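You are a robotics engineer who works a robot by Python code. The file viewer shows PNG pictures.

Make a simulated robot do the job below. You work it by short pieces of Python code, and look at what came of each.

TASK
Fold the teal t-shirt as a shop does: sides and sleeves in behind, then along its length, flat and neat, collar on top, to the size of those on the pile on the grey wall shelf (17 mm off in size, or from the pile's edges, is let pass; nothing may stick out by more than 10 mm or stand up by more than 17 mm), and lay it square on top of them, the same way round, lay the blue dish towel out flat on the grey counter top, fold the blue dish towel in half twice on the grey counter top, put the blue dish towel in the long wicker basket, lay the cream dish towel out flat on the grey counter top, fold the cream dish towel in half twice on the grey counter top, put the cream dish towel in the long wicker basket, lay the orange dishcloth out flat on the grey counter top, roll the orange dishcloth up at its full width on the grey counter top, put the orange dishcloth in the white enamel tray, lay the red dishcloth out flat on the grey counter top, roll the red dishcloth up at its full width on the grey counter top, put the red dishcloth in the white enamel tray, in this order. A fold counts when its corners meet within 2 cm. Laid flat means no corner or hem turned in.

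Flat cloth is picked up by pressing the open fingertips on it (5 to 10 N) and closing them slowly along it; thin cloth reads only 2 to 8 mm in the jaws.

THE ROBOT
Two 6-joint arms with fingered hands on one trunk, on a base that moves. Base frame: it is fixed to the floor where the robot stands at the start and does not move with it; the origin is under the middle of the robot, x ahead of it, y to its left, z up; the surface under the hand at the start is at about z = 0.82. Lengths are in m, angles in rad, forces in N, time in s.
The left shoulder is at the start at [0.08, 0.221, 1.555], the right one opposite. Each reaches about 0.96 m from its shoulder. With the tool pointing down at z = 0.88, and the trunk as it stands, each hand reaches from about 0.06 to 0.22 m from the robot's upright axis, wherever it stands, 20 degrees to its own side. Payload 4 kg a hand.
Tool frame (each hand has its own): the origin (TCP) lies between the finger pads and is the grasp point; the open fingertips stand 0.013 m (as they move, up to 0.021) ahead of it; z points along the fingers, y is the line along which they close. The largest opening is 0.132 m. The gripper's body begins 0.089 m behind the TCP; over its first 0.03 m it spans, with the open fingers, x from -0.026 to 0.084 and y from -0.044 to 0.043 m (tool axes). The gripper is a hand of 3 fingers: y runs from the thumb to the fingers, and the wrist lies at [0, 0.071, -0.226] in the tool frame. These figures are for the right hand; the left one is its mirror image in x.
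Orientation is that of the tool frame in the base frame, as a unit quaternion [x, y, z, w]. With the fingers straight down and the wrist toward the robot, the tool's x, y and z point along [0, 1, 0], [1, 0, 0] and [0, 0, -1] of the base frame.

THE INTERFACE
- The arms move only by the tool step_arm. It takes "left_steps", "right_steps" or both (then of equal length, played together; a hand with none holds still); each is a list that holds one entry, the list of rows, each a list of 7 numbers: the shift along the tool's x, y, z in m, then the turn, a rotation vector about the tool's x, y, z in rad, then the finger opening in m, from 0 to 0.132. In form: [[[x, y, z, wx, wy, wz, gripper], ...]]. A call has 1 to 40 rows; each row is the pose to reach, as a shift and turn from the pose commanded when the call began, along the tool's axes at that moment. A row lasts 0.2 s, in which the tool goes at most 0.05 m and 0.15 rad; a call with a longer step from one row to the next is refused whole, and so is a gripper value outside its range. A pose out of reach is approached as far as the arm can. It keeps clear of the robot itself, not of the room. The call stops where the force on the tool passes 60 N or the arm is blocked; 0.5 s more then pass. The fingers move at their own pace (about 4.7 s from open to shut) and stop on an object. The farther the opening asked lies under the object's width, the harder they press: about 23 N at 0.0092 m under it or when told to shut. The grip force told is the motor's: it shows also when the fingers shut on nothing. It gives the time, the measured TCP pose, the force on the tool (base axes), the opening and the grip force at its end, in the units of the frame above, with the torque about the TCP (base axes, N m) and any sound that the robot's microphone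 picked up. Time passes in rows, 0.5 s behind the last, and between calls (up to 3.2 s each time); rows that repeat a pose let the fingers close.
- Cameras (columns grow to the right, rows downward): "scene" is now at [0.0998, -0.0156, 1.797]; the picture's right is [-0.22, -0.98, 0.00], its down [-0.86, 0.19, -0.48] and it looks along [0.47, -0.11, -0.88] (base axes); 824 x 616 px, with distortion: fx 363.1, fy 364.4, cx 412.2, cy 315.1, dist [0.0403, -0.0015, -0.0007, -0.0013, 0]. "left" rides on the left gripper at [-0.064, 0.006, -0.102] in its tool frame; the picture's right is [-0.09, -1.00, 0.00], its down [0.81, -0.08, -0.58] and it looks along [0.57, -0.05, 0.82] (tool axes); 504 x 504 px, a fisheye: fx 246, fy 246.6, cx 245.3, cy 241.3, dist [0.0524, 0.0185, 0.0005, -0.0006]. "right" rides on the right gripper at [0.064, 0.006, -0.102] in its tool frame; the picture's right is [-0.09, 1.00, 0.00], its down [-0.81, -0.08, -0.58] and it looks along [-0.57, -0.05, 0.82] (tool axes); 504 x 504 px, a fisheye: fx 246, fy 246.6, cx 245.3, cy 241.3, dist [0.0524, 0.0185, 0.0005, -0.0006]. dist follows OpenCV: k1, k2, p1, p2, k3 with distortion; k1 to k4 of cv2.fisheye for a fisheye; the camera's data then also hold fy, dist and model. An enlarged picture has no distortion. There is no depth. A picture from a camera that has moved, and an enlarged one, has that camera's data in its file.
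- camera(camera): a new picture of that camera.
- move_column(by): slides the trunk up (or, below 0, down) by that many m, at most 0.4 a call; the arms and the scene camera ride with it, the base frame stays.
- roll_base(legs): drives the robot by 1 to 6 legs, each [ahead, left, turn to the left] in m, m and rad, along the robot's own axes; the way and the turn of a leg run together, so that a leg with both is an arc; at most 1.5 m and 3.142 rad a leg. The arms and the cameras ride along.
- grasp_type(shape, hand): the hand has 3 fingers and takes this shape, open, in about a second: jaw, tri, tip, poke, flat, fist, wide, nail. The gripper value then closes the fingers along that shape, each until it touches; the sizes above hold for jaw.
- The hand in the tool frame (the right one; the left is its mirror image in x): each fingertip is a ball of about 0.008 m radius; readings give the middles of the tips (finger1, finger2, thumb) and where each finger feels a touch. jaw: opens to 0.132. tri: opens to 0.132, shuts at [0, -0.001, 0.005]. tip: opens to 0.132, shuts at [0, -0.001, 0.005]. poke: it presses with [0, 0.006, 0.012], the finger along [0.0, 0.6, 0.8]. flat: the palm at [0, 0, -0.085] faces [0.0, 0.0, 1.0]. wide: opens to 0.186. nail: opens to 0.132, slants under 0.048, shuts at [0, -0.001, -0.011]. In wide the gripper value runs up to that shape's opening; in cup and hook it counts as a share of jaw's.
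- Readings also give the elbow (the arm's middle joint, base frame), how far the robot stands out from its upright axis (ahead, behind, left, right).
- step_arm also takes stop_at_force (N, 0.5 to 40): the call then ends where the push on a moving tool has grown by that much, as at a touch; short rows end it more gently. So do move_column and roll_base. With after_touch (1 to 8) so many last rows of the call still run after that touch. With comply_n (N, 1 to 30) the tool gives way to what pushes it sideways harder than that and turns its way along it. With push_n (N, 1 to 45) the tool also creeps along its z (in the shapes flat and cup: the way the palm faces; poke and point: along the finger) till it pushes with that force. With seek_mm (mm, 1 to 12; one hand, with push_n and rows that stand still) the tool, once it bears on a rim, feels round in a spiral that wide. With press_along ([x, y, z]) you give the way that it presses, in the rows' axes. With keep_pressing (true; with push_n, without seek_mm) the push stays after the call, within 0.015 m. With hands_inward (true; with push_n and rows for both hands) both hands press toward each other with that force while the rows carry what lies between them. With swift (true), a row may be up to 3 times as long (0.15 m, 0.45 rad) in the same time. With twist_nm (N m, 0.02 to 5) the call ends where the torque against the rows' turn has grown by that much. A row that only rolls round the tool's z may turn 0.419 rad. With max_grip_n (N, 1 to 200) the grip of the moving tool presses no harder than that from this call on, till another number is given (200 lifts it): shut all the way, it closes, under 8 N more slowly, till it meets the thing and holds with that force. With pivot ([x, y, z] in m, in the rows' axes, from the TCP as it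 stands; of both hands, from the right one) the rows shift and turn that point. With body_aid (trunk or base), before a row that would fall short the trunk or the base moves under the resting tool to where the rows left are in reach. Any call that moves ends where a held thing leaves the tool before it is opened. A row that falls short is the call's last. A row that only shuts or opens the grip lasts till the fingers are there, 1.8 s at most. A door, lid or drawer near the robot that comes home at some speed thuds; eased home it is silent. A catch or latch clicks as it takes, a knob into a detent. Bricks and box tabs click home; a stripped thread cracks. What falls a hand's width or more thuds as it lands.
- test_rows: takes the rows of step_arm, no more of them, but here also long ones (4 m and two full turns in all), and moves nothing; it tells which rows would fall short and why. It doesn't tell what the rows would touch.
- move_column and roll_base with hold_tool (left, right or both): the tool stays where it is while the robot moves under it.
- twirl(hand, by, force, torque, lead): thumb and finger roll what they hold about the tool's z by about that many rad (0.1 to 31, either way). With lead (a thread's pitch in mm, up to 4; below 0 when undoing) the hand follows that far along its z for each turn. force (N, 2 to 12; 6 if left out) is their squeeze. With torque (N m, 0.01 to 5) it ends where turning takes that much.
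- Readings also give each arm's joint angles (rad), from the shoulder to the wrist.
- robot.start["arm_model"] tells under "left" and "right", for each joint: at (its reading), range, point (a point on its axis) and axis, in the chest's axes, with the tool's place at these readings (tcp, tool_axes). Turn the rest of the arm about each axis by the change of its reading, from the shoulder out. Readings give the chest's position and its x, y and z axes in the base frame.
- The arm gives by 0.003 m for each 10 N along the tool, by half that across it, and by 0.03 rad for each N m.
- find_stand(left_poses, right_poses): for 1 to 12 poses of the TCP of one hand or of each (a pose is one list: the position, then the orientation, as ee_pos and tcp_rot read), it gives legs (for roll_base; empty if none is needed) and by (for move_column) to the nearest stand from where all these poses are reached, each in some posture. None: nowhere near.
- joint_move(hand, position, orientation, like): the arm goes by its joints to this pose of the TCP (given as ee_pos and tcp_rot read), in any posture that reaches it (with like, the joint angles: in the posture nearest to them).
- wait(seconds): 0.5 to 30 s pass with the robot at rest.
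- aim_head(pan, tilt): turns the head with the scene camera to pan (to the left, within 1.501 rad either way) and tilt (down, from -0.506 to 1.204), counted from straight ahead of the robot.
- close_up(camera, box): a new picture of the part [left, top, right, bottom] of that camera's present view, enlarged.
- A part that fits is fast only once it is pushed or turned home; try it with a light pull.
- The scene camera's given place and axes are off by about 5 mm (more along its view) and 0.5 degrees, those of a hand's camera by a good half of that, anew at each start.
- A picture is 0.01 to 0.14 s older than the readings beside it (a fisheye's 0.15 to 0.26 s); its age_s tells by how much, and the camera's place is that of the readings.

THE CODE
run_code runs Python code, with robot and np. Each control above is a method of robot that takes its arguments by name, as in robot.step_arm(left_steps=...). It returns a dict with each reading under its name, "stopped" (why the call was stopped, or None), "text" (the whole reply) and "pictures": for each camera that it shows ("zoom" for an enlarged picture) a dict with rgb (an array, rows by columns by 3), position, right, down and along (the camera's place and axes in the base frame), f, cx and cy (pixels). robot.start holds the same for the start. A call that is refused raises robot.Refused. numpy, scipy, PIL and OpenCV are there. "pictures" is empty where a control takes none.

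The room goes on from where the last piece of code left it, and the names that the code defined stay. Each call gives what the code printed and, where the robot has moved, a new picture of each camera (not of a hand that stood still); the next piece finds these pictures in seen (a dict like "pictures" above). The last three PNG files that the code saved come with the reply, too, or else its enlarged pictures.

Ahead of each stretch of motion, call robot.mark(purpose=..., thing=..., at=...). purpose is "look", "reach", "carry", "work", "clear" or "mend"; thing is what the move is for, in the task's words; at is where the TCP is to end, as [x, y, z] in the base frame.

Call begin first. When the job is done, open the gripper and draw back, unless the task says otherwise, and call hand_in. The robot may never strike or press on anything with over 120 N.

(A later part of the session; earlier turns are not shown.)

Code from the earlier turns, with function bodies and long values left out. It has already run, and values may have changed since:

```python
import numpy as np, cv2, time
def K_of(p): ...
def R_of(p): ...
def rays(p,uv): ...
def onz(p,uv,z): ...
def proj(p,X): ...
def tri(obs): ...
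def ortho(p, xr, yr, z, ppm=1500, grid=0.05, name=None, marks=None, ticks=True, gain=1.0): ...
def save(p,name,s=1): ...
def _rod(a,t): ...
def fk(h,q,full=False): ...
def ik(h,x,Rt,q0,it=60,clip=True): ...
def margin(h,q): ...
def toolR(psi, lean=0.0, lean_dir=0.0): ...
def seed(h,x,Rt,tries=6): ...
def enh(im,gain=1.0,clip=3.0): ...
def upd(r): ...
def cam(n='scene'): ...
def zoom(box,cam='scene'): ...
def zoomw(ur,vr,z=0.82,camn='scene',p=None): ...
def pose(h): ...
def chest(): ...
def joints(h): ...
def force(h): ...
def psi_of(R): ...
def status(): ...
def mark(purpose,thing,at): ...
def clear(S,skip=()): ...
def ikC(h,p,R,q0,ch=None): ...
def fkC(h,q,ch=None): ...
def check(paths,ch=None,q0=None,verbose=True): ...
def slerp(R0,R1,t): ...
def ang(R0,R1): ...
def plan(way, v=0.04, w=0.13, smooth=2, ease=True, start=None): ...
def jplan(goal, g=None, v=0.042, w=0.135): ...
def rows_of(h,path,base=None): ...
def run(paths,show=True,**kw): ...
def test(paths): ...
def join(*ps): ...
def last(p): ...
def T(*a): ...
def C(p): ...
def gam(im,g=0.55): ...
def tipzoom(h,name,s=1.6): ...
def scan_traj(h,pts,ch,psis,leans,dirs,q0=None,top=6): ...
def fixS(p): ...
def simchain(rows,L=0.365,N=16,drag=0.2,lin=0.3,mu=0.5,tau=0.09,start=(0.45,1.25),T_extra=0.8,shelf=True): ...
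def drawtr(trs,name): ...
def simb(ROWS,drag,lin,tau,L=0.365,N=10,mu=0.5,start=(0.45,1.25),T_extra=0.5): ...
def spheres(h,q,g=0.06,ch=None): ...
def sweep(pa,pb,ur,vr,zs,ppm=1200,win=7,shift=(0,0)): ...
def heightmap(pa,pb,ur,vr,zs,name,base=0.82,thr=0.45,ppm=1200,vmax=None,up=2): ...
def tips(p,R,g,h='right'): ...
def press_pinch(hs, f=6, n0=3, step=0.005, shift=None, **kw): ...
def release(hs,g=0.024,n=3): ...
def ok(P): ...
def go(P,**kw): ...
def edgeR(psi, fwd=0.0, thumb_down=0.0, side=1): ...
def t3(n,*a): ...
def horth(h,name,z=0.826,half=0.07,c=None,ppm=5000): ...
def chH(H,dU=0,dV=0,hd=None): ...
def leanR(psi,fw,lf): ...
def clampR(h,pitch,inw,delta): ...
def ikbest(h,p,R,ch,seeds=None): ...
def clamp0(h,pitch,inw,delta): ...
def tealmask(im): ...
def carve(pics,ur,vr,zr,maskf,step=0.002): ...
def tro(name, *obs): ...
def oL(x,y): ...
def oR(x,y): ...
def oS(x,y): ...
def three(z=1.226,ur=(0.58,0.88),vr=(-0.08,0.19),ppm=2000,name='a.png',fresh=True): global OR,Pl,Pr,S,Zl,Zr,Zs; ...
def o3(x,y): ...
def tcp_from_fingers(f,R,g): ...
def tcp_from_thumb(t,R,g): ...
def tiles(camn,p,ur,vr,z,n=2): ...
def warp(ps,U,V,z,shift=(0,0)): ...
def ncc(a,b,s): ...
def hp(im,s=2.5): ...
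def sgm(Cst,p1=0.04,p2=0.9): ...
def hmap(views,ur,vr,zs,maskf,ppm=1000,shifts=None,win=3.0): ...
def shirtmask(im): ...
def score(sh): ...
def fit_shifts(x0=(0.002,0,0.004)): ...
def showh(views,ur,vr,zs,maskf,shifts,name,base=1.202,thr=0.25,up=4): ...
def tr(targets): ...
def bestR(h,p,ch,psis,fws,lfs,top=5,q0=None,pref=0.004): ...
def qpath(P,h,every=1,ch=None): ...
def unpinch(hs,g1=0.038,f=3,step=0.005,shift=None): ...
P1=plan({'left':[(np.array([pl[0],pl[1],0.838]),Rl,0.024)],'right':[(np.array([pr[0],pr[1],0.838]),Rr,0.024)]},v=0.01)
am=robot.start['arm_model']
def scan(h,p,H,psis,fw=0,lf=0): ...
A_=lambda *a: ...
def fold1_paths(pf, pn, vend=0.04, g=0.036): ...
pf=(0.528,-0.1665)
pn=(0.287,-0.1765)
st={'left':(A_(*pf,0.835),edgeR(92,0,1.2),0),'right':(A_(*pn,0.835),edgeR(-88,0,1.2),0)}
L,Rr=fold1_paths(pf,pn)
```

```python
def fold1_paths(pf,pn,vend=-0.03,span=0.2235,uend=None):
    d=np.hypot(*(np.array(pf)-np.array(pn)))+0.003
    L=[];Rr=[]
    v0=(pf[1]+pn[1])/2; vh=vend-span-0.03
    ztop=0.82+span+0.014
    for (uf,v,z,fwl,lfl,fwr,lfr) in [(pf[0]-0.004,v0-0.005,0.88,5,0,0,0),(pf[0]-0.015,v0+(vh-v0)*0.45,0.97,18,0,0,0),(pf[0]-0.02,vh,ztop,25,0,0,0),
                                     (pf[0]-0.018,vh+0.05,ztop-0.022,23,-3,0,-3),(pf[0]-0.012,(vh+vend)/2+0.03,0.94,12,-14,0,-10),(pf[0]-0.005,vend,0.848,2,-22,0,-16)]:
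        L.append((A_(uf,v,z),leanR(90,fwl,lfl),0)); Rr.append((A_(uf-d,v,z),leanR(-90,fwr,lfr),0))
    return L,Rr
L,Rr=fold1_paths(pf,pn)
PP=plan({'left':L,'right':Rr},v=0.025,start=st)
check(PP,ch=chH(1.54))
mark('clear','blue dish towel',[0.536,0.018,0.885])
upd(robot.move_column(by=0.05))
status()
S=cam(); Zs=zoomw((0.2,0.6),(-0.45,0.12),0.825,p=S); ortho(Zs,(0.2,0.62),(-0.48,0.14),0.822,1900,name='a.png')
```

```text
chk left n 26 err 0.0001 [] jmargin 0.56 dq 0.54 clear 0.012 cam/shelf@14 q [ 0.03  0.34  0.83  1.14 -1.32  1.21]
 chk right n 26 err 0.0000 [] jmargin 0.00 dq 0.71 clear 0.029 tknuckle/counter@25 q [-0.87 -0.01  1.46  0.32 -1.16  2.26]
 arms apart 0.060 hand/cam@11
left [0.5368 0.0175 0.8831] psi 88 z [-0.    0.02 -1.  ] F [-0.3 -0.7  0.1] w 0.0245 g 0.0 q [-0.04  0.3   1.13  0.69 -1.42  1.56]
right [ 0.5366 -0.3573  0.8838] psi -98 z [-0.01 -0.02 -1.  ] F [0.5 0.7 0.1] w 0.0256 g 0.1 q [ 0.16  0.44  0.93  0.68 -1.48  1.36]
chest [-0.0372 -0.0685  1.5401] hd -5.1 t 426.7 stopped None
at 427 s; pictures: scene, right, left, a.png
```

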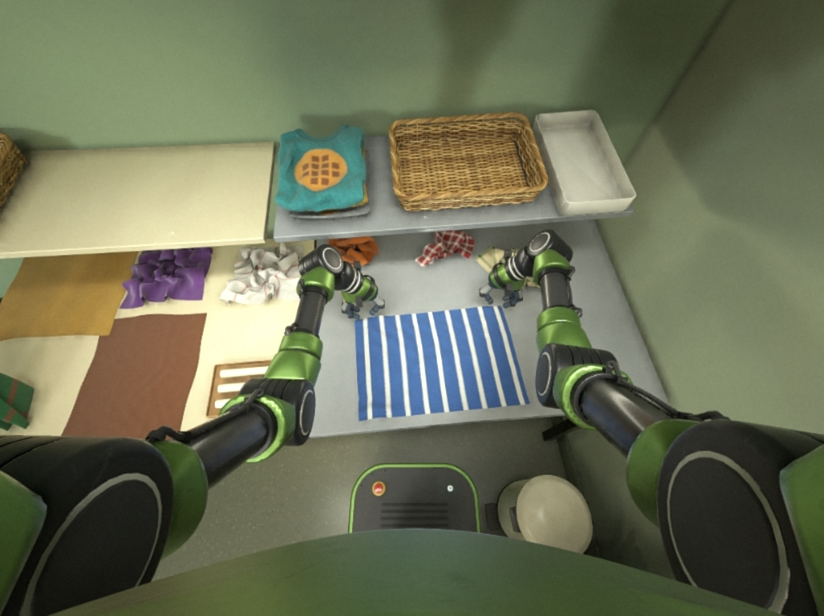

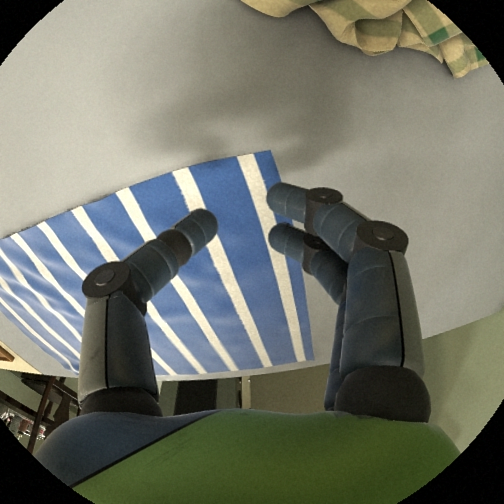

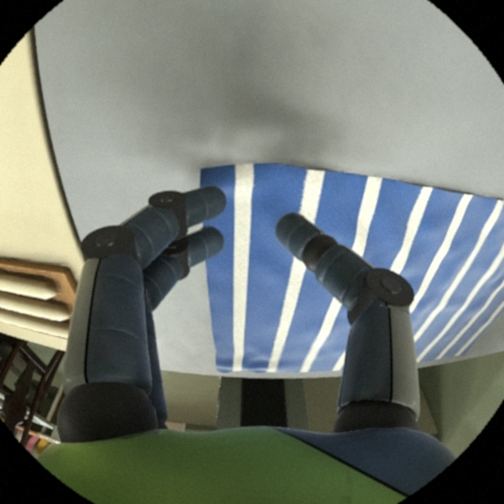

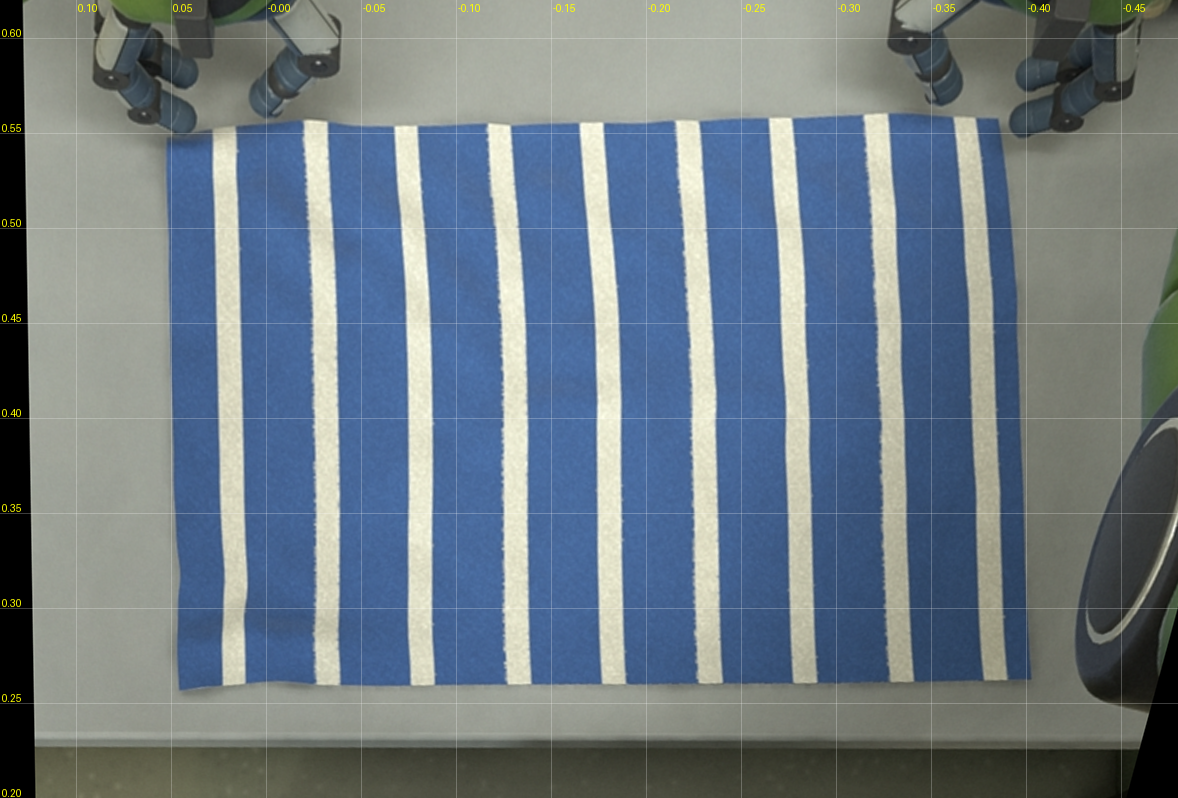

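```python
qpath(PP,'right',2)
bestR('right',A_(0.264,-0.283,1.057),chH(1.54),[-90],[0,10,20,30],[-10,0,10],top=8);
```

```text
1 [ 0.29 -0.18  0.84] [-0.28 -0.25  1.64  0.69 -1.33  1.58] 0.000
3 [ 0.28 -0.18  0.88] [-0.26 -0.3   1.79  0.7  -1.41  1.65] 0.000
5 [ 0.27 -0.2   0.93] [-0.19 -0.33  1.95  0.69 -1.54  1.67] 0.000
7 [ 0.27 -0.22  0.97] [-0.1  -0.35  2.09  0.7  -1.69  1.68] 0.000
9 [ 0.27 -0.25  1.01] [ 0.01 -0.34  2.2   0.73 -1.85  1.68] 0.000
11 [ 0.26 -0.27  1.05] [ 0.11 -0.31  2.29  0.76 -2.    1.7 ] 0.000
13 [ 0.27 -0.25  1.04] [-0.02 -0.32  2.29  0.71 -1.92  1.77] 0.000
15 [ 0.27 -0.21  1.01] [-0.22 -0.33  2.22  0.62 -1.75  1.86] 0.000
17 [ 0.27 -0.17  0.98] [-0.4  -0.31  2.12  0.55 -1.6   1.95] 0.000
19 [ 0.27 -0.14  0.95] [-0.55 -0.27  1.99  0.48 -1.48  2.05] 0.000
21 [ 0.27 -0.1   0.92] [-0.68 -0.2   1.84  0.42 -1.37  2.13] 0.000
23 [ 0.28 -0.07  0.88] [-0.78 -0.12  1.66  0.36 -1.26  2.2 ] 0.000
25 [ 0.28 -0.03  0.85] [-0.86 -0.03  1.49  0.32 -1.18  2.26] 0.000
   right [ 0.264 -0.283  1.057] 0.09 -90 10 -10 [ 0.01 -0.42  2.42  0.56 -1.84  1.61] 0.237 cam/shelf
   right [ 0.264 -0.283  1.057] 0.07 -90 20 0 [ 0.25 -0.53  2.42  0.79 -1.77  1.32] 0.247 fknuckle/counter
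   right [ 0.264 -0.283  1.057] 0.06 -90 30 10 [ 0.52 -0.58  2.35  1.02 -1.83  1.01] 0.233 fknuckle/counter
   right [ 0.264 -0.283  1.057] 0.05 -90 10 0 [ 0.19 -0.41  2.38  0.77 -1.92  1.52] 0.237 cam/shelf
   right [ 0.264 -0.283  1.057] 0.02 -90 30 0 [ 0.33 -0.65  2.43  0.84 -1.62  1.08] 0.243 fknuckle/counter
   right [ 0.264 -0.283  1.057] 0.02 -90 20 -10 [ 0.03 -0.56  2.46  0.56 -1.63  1.44] 0.241 tknuckle/counter
   right [ 0.264 -0.283  1.057] 0.01 -90 20 10 [ 0.42 -0.48  2.35  0.98 -1.91  1.25] 0.237 fknuckle/counter
   right [ 0.264 -0.283  1.057] -0.03 -90 30 -10 [ 0.07 -0.69  2.47  0.61 -1.41  1.24] 0.239 tknuckle/counter
at 427 s; pictures: none, as the robot has not moved
```

```python
def fold1_paths(pf,pn,vend=-0.03,span=0.2235,uend=None):
    d=np.hypot(*(np.array(pf)-np.array(pn)))+0.003
    L=[];Rr=[]
    v0=(pf[1]+pn[1])/2; vh=vend-span-0.03
    ztop=0.82+span+0.014
    for (uf,v,z,fwl,lfl,fwr,lfr) in [(pf[0]-0.004,v0-0.005,0.88,5,0,2,0),(pf[0]-0.015,v0+(vh-v0)*0.45,0.97,18,0,8,-2),(pf[0]-0.02,vh,ztop,25,0,13,-5),
                                     (pf[0]-0.018,vh+0.05,ztop-0.022,23,-3,11,-6),(pf[0]-0.012,(vh+vend)/2+0.03,0.94,12,-14,4,-11),(pf[0]-0.005,vend,0.848,2,-22,0,-16)]:
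        L.append((A_(uf,v,z),leanR(90,fwl,lfl),0)); Rr.append((A_(uf-d,v,z),leanR(-90,fwr,lfr),0))
    return L,Rr
L,Rr=fold1_paths(pf,pn)
PP=plan({'left':L,'right':Rr},v=0.025,start=st); check(PP)
P=plan({'left':[(A_(0.53,-0.10,0.878),edgeR(91,0,1.2),0.036),(A_(*pf,0.858),edgeR(92,0,1.2),0.036)],
        'right':[(A_(0.35,-0.225,0.88),edgeR(-90,0,1.2),0.036),(A_(*pn,0.858),edgeR(-88,0,1.2),0.036)]},v=0.035)
mark('reach','blue dish towel',[*pn,0.858])
go(P)
horth('left','l.png',0.822,0.06); horth('right','r.png',0.822,0.06)
```

```text
chk left n 26 err 0.0001 [] jmargin 0.58 dq 0.52 clear 0.012 cam/shelf@14 q [ 0.03  0.33  0.84  1.14 -1.32  1.21]
 chk right n 26 err 0.0000 [] jmargin 0.16 dq 0.71 clear 0.029 tknuckle/counter@25 q [-0.87 -0.02  1.46  0.32 -1.16  2.27]
 arms apart 0.075 hand/cam@11
 chk left n 11 err 0.0001 [] jmargin 0.61 dq 0.10 clear -0.015 wrist/shelf@0 q [-0.39  0.51  0.73  0.71 -0.99  1.77]
 chk right n 11 err 0.0001 [] jmargin 0.45 dq 0.14 clear 0.000 wrist/shelf@0 q [-0.28 -0.26  1.7   0.68 -1.37  1.61]
 arms apart 0.092 palm/cam@8
Traceback (most recent call last):
  File "code174", line 15, in <module>
    go(P)
    ~~^^^
  File "code61", line 16, in go
    return _go(P,**kw)
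  File "code20", line 6, in go
    raise RuntimeError('not run: '+str(bad))
RuntimeError: not run: ['left', 'right']
at 427 s; pictures: scene
```

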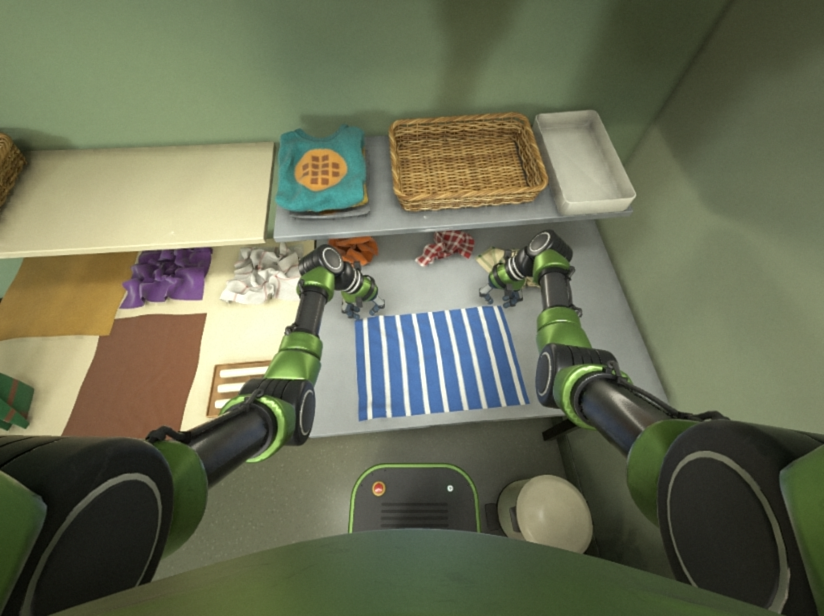

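```python
P=plan({'left':[(A_(0.522,0.0,0.865),edgeR(89,1,1.2),0.03),(A_(0.522,-0.11,0.86),edgeR(91,1,1.2),0.036),(A_(*pf,0.854),edgeR(92,0,1.2),0.036)],
        'right':[(A_(0.50,-0.34,0.872),edgeR(-96,0,1.2),0.03),(A_(0.35,-0.225,0.875),edgeR(-90,0,1.2),0.036),(A_(*pn,0.854),edgeR(-88,0,1.2),0.036)]},v=0.035)
check({h:P[h][2:] for h in P})
for h in P: print([round(clear(spheres(h,ikC(h,p,R,joints(h))[0],g,None))[0],3) for p,R,g in P[h]])
```

```text
chk left n 9 err 0.0000 [] jmargin 0.66 dq 0.12 clear 0.013 wrist/shelf@0 q [-0.39  0.52  0.7   0.72 -0.98  1.75]
 chk right n 9 err 0.0000 [] jmargin 0.46 dq 0.25 clear 0.049 tknuckle/counter@8 q [-0.28 -0.25  1.68  0.69 -1.36  1.6 ]
 arms apart 0.083 palm/cam@5
[np.float64(-0.009), np.float64(0.004), np.float64(0.013), np.float64(0.014), np.float64(0.015), np.float64(0.016), np.float64(0.017), np.float64(0.017), np.float64(0.017), np.float64(0.016), np.float64(0.016)]
[np.float64(0.002), np.float64(0.022), np.float64(0.049), np.float64(0.068), np.float64(0.068), np.float64(0.069), np.float64(0.069), np.float64(0.065), np.float64(0.058), np.float64(0.051), np.float64(0.049)]
at 427 s; pictures: none, as the robot has not moved
```

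```python
mark('reach','blue dish towel',[*pn,0.854])
go(P,minclear=-0.012)
horth('left','l.png',0.822,0.06); horth('right','r.png',0.822,0.06)
```

```text
chk left n 11 err 0.0001 [] jmargin 0.62 dq 0.09 clear -0.009 wrist/shelf@0 q [-0.39  0.52  0.7   0.72 -0.98  1.75]
 chk right n 11 err 0.0001 [] jmargin 0.46 dq 0.13 clear 0.002 wrist/shelf@0 q [-0.28 -0.25  1.68  0.69 -1.36  1.6 ]
 arms apart 0.083 palm/cam@7
left [ 0.5289 -0.1666  0.8544] psi 92 z [ 0.01  0.03 -1.  ] F [-0.2 -0.8  0. ] w 0.0346 g 0.1 q [-0.4   0.51  0.73  0.7  -0.98  1.76]
right [ 0.2853 -0.1776  0.8533] psi -88 z [ 0.01 -0.02 -1.  ] F [0.9 0.5 0.7] w 0.0355 g 0.0 q [-0.28 -0.26  1.69  0.68 -1.36  1.59]
chest [-0.0392 -0.0685  1.5401] hd -5.1 t 429.4 stopped None
at 429 s; pictures: scene, right, left, l.png, r.png
```

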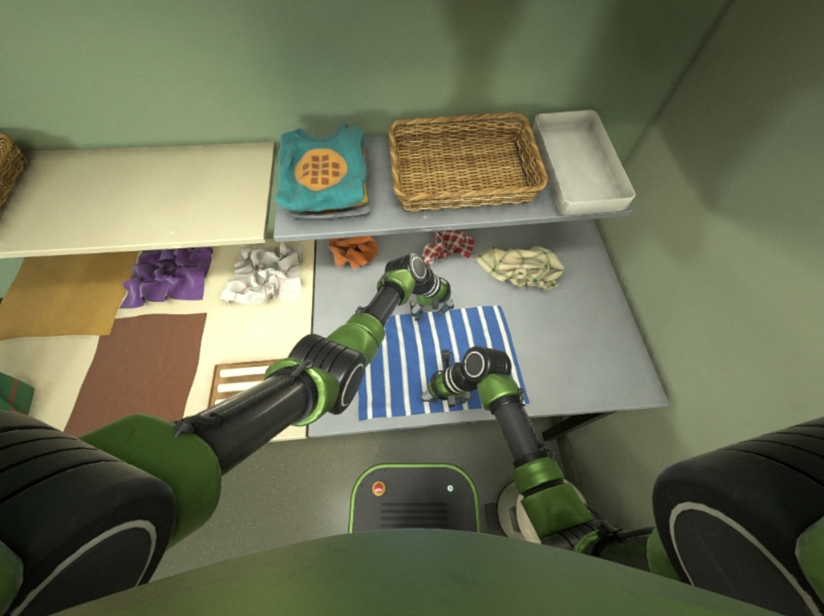

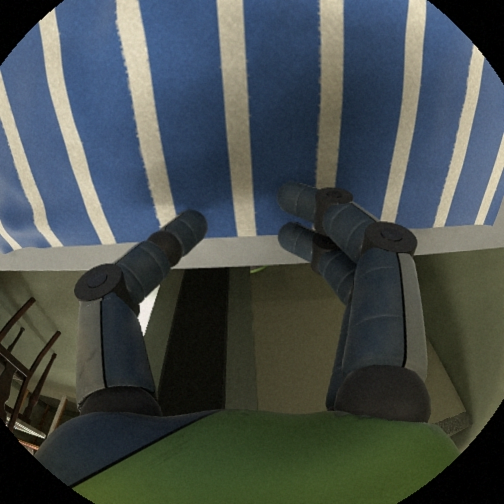

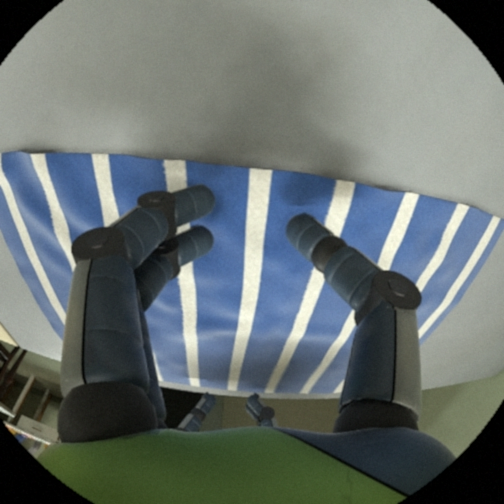

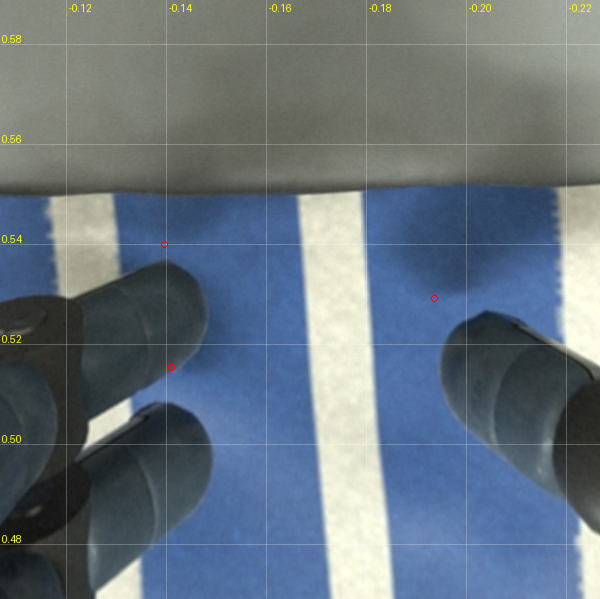

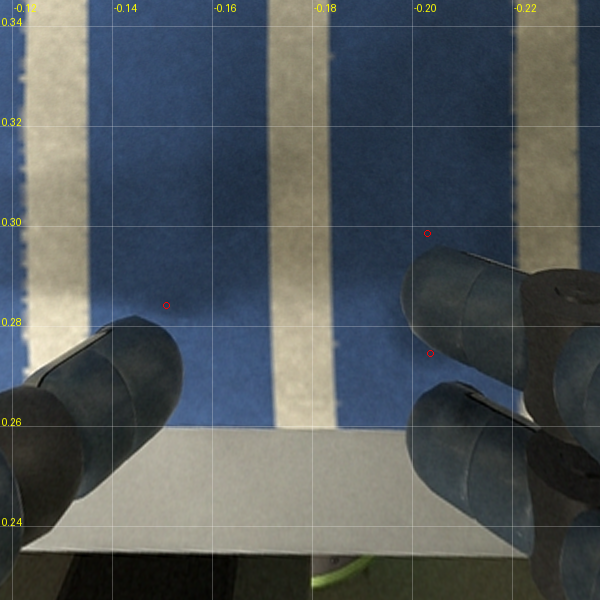

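```python
pf=(0.527,-0.165); pn=(0.286,-0.1735)
P=plan({'left':[(A_(*pf,0.838),edgeR(92,0,1.2),0.036)],'right':[(A_(*pn,0.838),edgeR(-88,0,1.2),0.036)]},v=0.008)
mark('reach','blue dish towel',[*pn,0.835])
go(P,show=False)
mark('work','blue dish towel',[*pn,0.835])
press_pinch(['left','right'],f=6,step=0.004)
S=cam(); Zs=zoomw((0.2,0.6),(-0.45,0.12),0.825,p=S); ortho(Zs,(0.2,0.62),(-0.48,0.14),0.822,1600,name='a.png')
```

```text
chk left n 5 err 0.0001 [] jmargin 0.52 dq 0.05 clear 0.018 wrist/shelf@0 q [-0.39  0.57  0.55  0.76 -0.91  1.67]
 chk right n 5 err 0.0001 [] jmargin 0.65 dq 0.02 clear 0.033 tknuckle/counter@4 q [-0.29 -0.24  1.62  0.69 -1.32  1.58]
 arms apart 0.106 palm/cam@4
left [ 0.5271 -0.1643  0.8331] psi 92 z [-0.01  0.02 -1.  ] F [-0.5 -0.6  5.2] w 0.0101 g 8.9 q [-0.39  0.58  0.52  0.78 -0.9   1.65]
right [ 0.2857 -0.1736  0.8328] psi -88 z [-0.   -0.02 -1.  ] F [1.  0.1 4.9] w 0.0083 g 8.5 q [-0.29 -0.24  1.61  0.7  -1.31  1.57]
chest [-0.0403 -0.0683  1.5401] hd -5.1 t 435.6 stopped None
left tips [[-0.0123, 0.0087, 0.0029], [0.0118, 0.0094, 0.004], [0.0002, -0.0083, 0.0017]]
right tips [[0.0114, 0.0078, 0.0038], [-0.0132, 0.0081, 0.0033], [-0.0001, -0.0071, 0.0014]]
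at 436 s; pictures: scene, right, left, a.png
```

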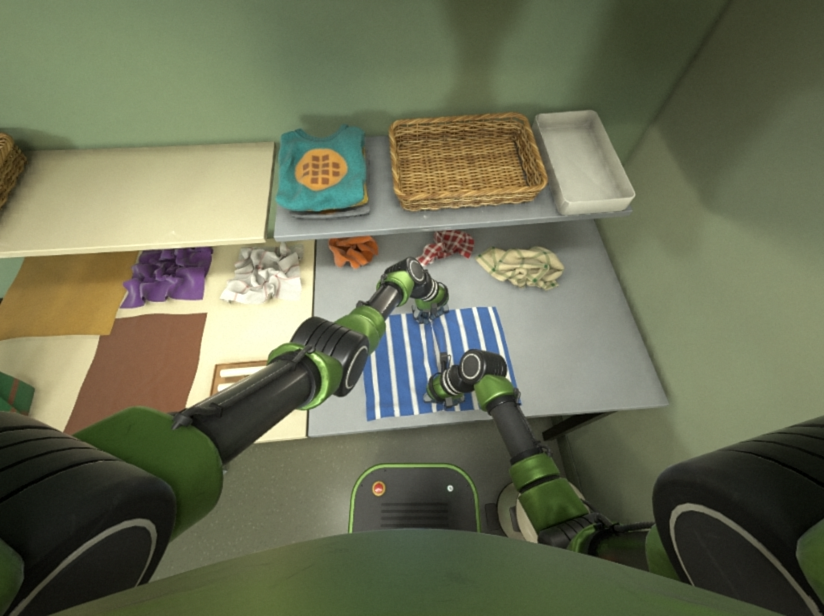

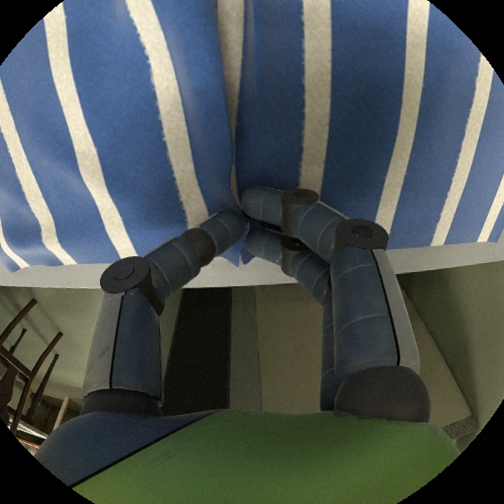

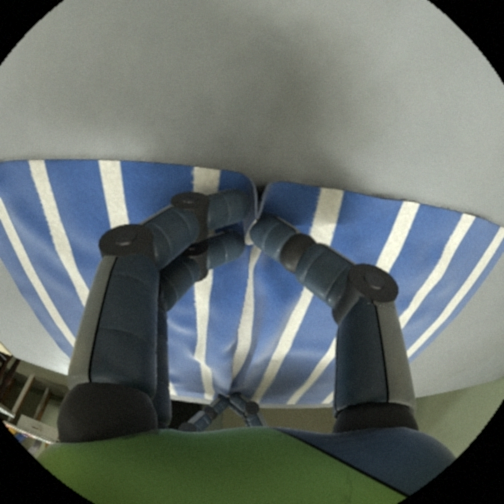

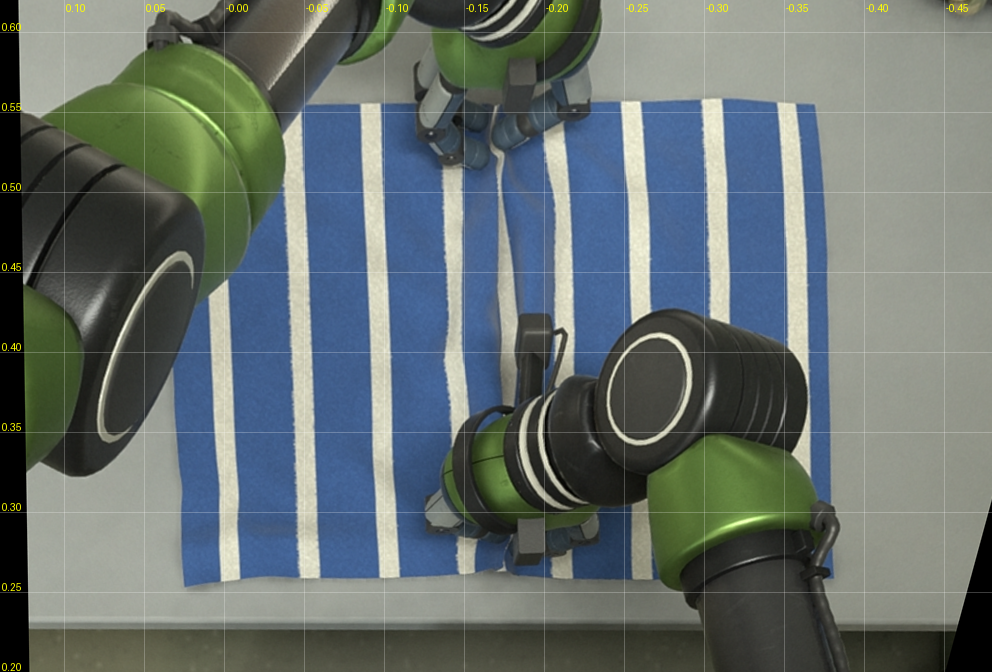

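```python
L,Rr=fold1_paths(pf,pn)
P=plan({'left':L[:3],'right':Rr[:3]},v=0.022)
mark('work','blue dish towel',Rr[2][0])
go(P,minclear=0.005)
S=cam(); zoom([330,250,560,450])
```

```text
chk left n 14 err 0.0001 [] jmargin 0.53 dq 0.18 clear 0.015 cam/shelf@9 q [-0.7   0.36  1.5   0.26 -1.09  2.17]
 chk right n 14 err 0.0001 [] jmargin 0.15 dq 0.09 clear 0.034 tknuckle/counter@0 q [ 0.11 -0.46  2.42  0.67 -1.82  1.51]
 arms apart 0.074 hand/cam@13
left [ 0.5058 -0.2843  1.0552] psi 90 z [ 0.42 -0.   -0.91] F [-0.4 -0.4  0.3] w 0.0059 g 9.4 q [-0.7   0.35  1.51  0.25 -1.09  2.18]
right [ 0.2628 -0.2841  1.0552] psi -90 z [ 0.23 -0.09 -0.97] F [ 1.   0.8 -0.5] w 0.007 g 9.2 q [ 0.11 -0.47  2.42  0.66 -1.82  1.5 ]
chest [-0.0402 -0.0692  1.5401] hd -5.1 t 438.9 stopped None
at 439 s; pictures: scene, right, left, 705_zoom.png
```

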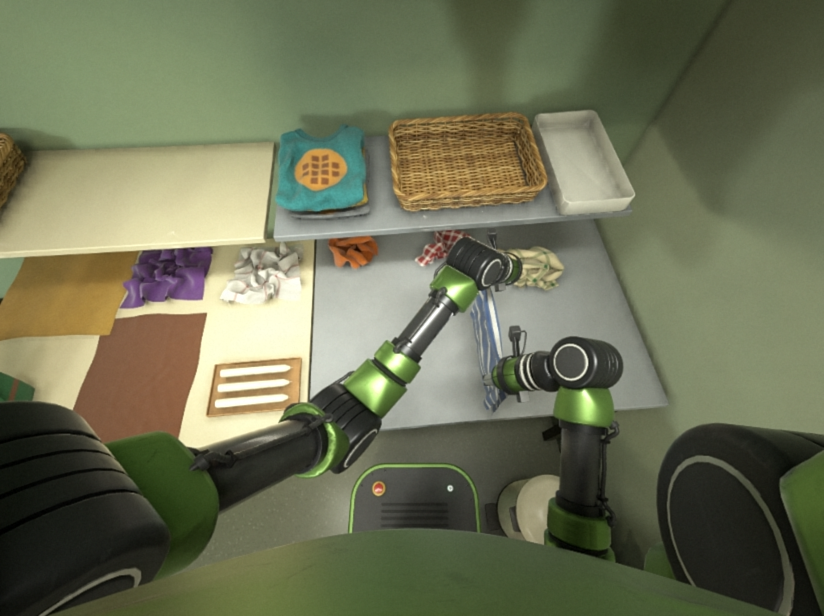

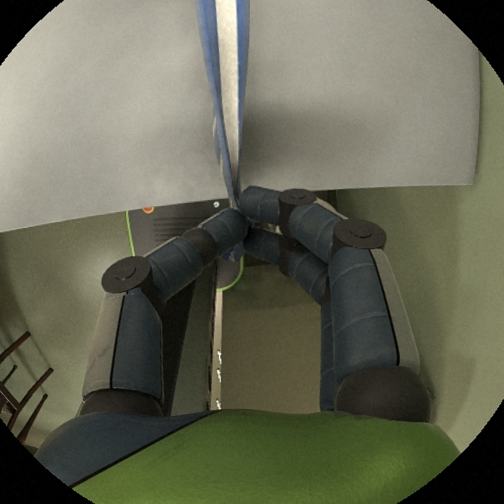

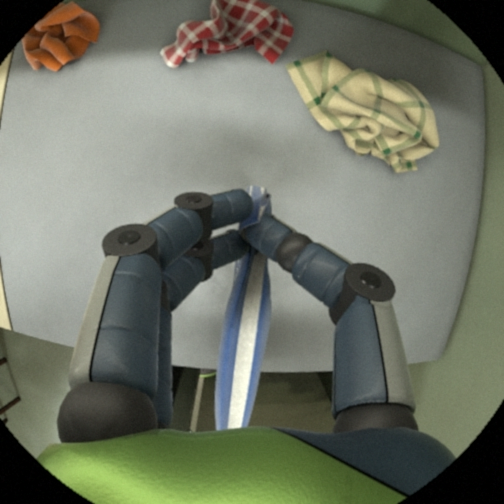

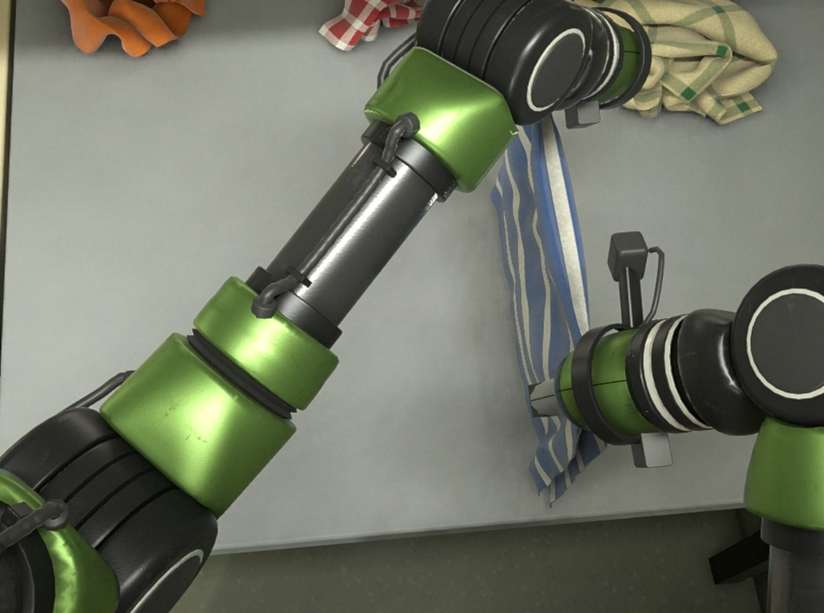

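```python
L2=[(p+A_(0.002,0,0),R,g) for p,R,g in L[3:]]
R2=[(p+A_(0.0,0,0),R,g) for p,R,g in Rr[3:]]
P=plan({'left':L2,'right':R2},v=[0.016,0.02,0.02])
mark('work','blue dish towel',R2[-1][0])
go(P,minclear=0.005)
S=cam(); Zs=zoomw((0.2,0.6),(-0.35,0.1),0.825,p=S); ortho(Zs,(0.2,0.62),(-0.38,0.1),0.823,2000,name='a.png')
```

```text
chk left n 20 err 0.0001 [] jmargin 0.69 dq 0.10 clear 0.011 cam/shelf@6 q [ 0.04  0.34  0.82  1.14 -1.32  1.2 ]
 chk right n 20 err 0.0001 [] jmargin 0.15 dq 0.08 clear 0.029 tknuckle/counter@19 q [-0.87 -0.01  1.46  0.32 -1.16  2.27]
 arms apart 0.073 hand/cam@0
left [ 0.5244 -0.0294  0.8477] psi 90 z [ 0.03 -0.37 -0.93] F [-1.2 -1.4 -0.1] w 0.0059 g 9.4 q [ 0.03  0.33  0.86  1.13 -1.32  1.22]
right [ 0.2783 -0.0295  0.8485] psi -90 z [ 0.   -0.28 -0.96] F [ 1.1  0.7 -0.7] w 0.007 g 9.0 q [-0.88 -0.02  1.47  0.31 -1.16  2.28]
chest [-0.0391 -0.0672  1.5401] hd -5.1 t 445.4 stopped None
at 445 s; pictures: scene, right, left, a.png
```

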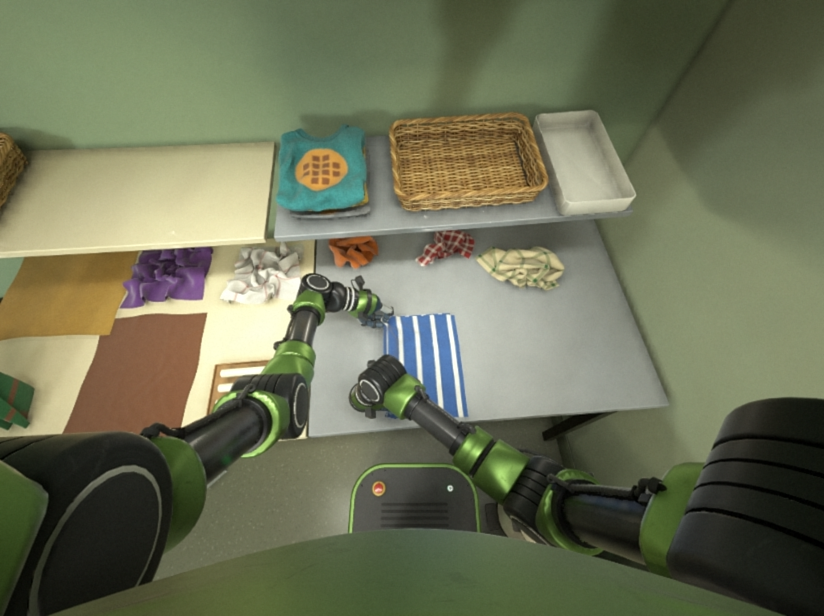

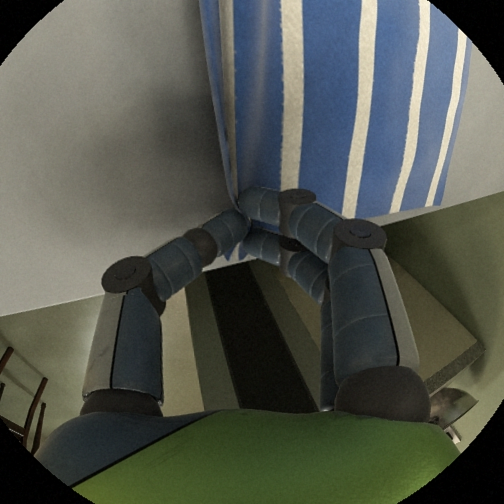

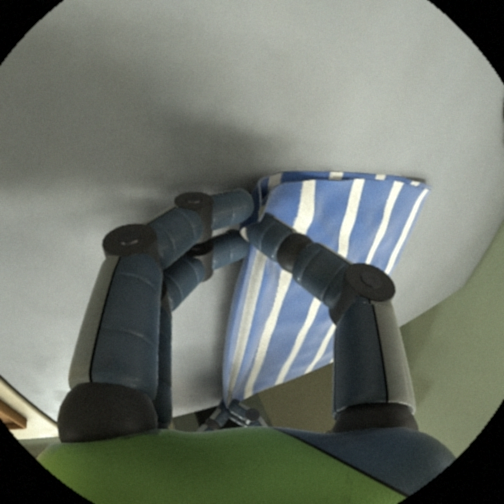

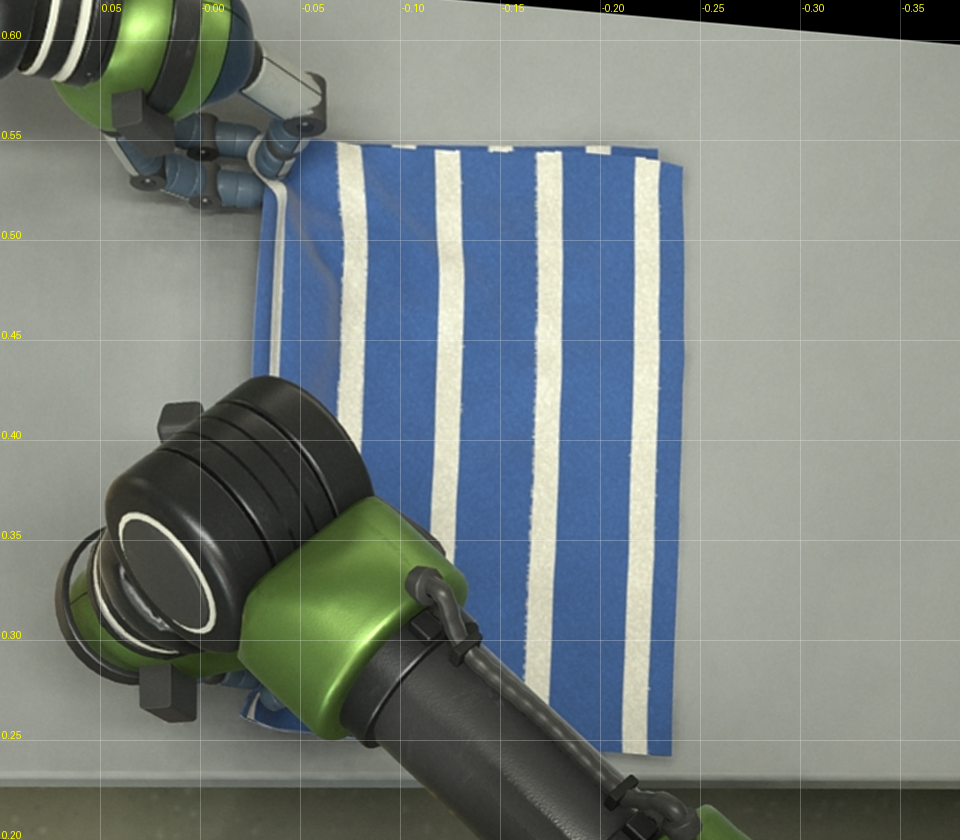

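```python
Z1=zoomw((0.5,0.57),(-0.26,-0.17),0.825,p=S); save(enh(Z1['rgb']),'z1.png')
Z2=zoomw((0.22,0.31),(-0.26,-0.15),0.825,p=S); save(enh(Z2['rgb']),'z2.png')
Z3=zoom([340,150,470,280],'right'); save(enh(Z3['rgb']),'z3.png')
```

```text
at 445 s; pictures: z1.png, z2.png, z3.png
```

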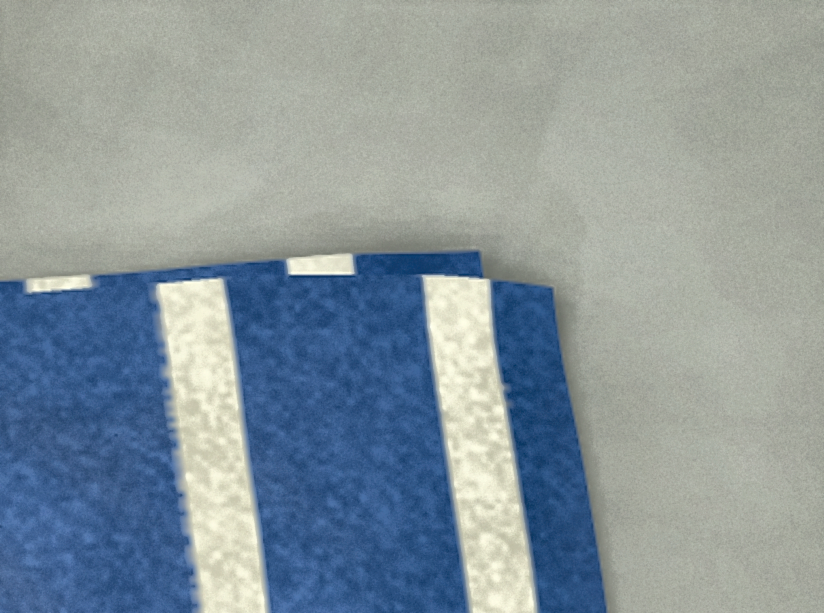

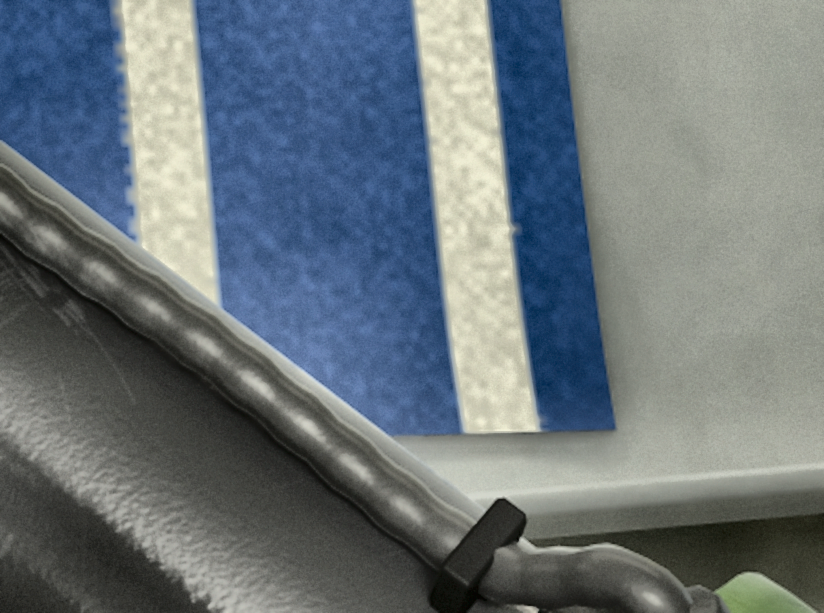

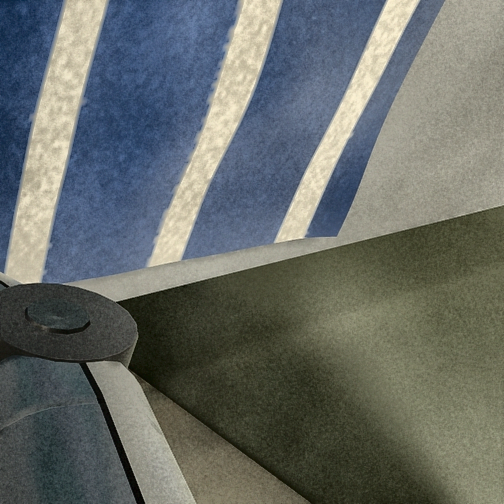

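```python
Zr=zoomw((0.23,0.40),(-0.25,-0.10),0.826,camn='right',p=cam('right'))
ortho(Zr,(0.22,0.42),(-0.27,-0.07),0.826,4000,name='a.png',gain=1.5)
Zs=zoomw((0.22,0.42),(-0.27,-0.07),0.825,p=S); ortho(Zs,(0.22,0.42),(-0.27,-0.07),0.826,4000,name='b.png',gain=1.3)
Zl=zoom([290,160,450,320],'left'); save(enh(Zl['rgb']),'z3.png')
print(Zr['position'],S['position'])
```

```text
[ 0.3411 -0.0076  0.9477] [ 0.0558 -0.0756  1.7802]
at 445 s; pictures: a.png, b.png, z3.png
```

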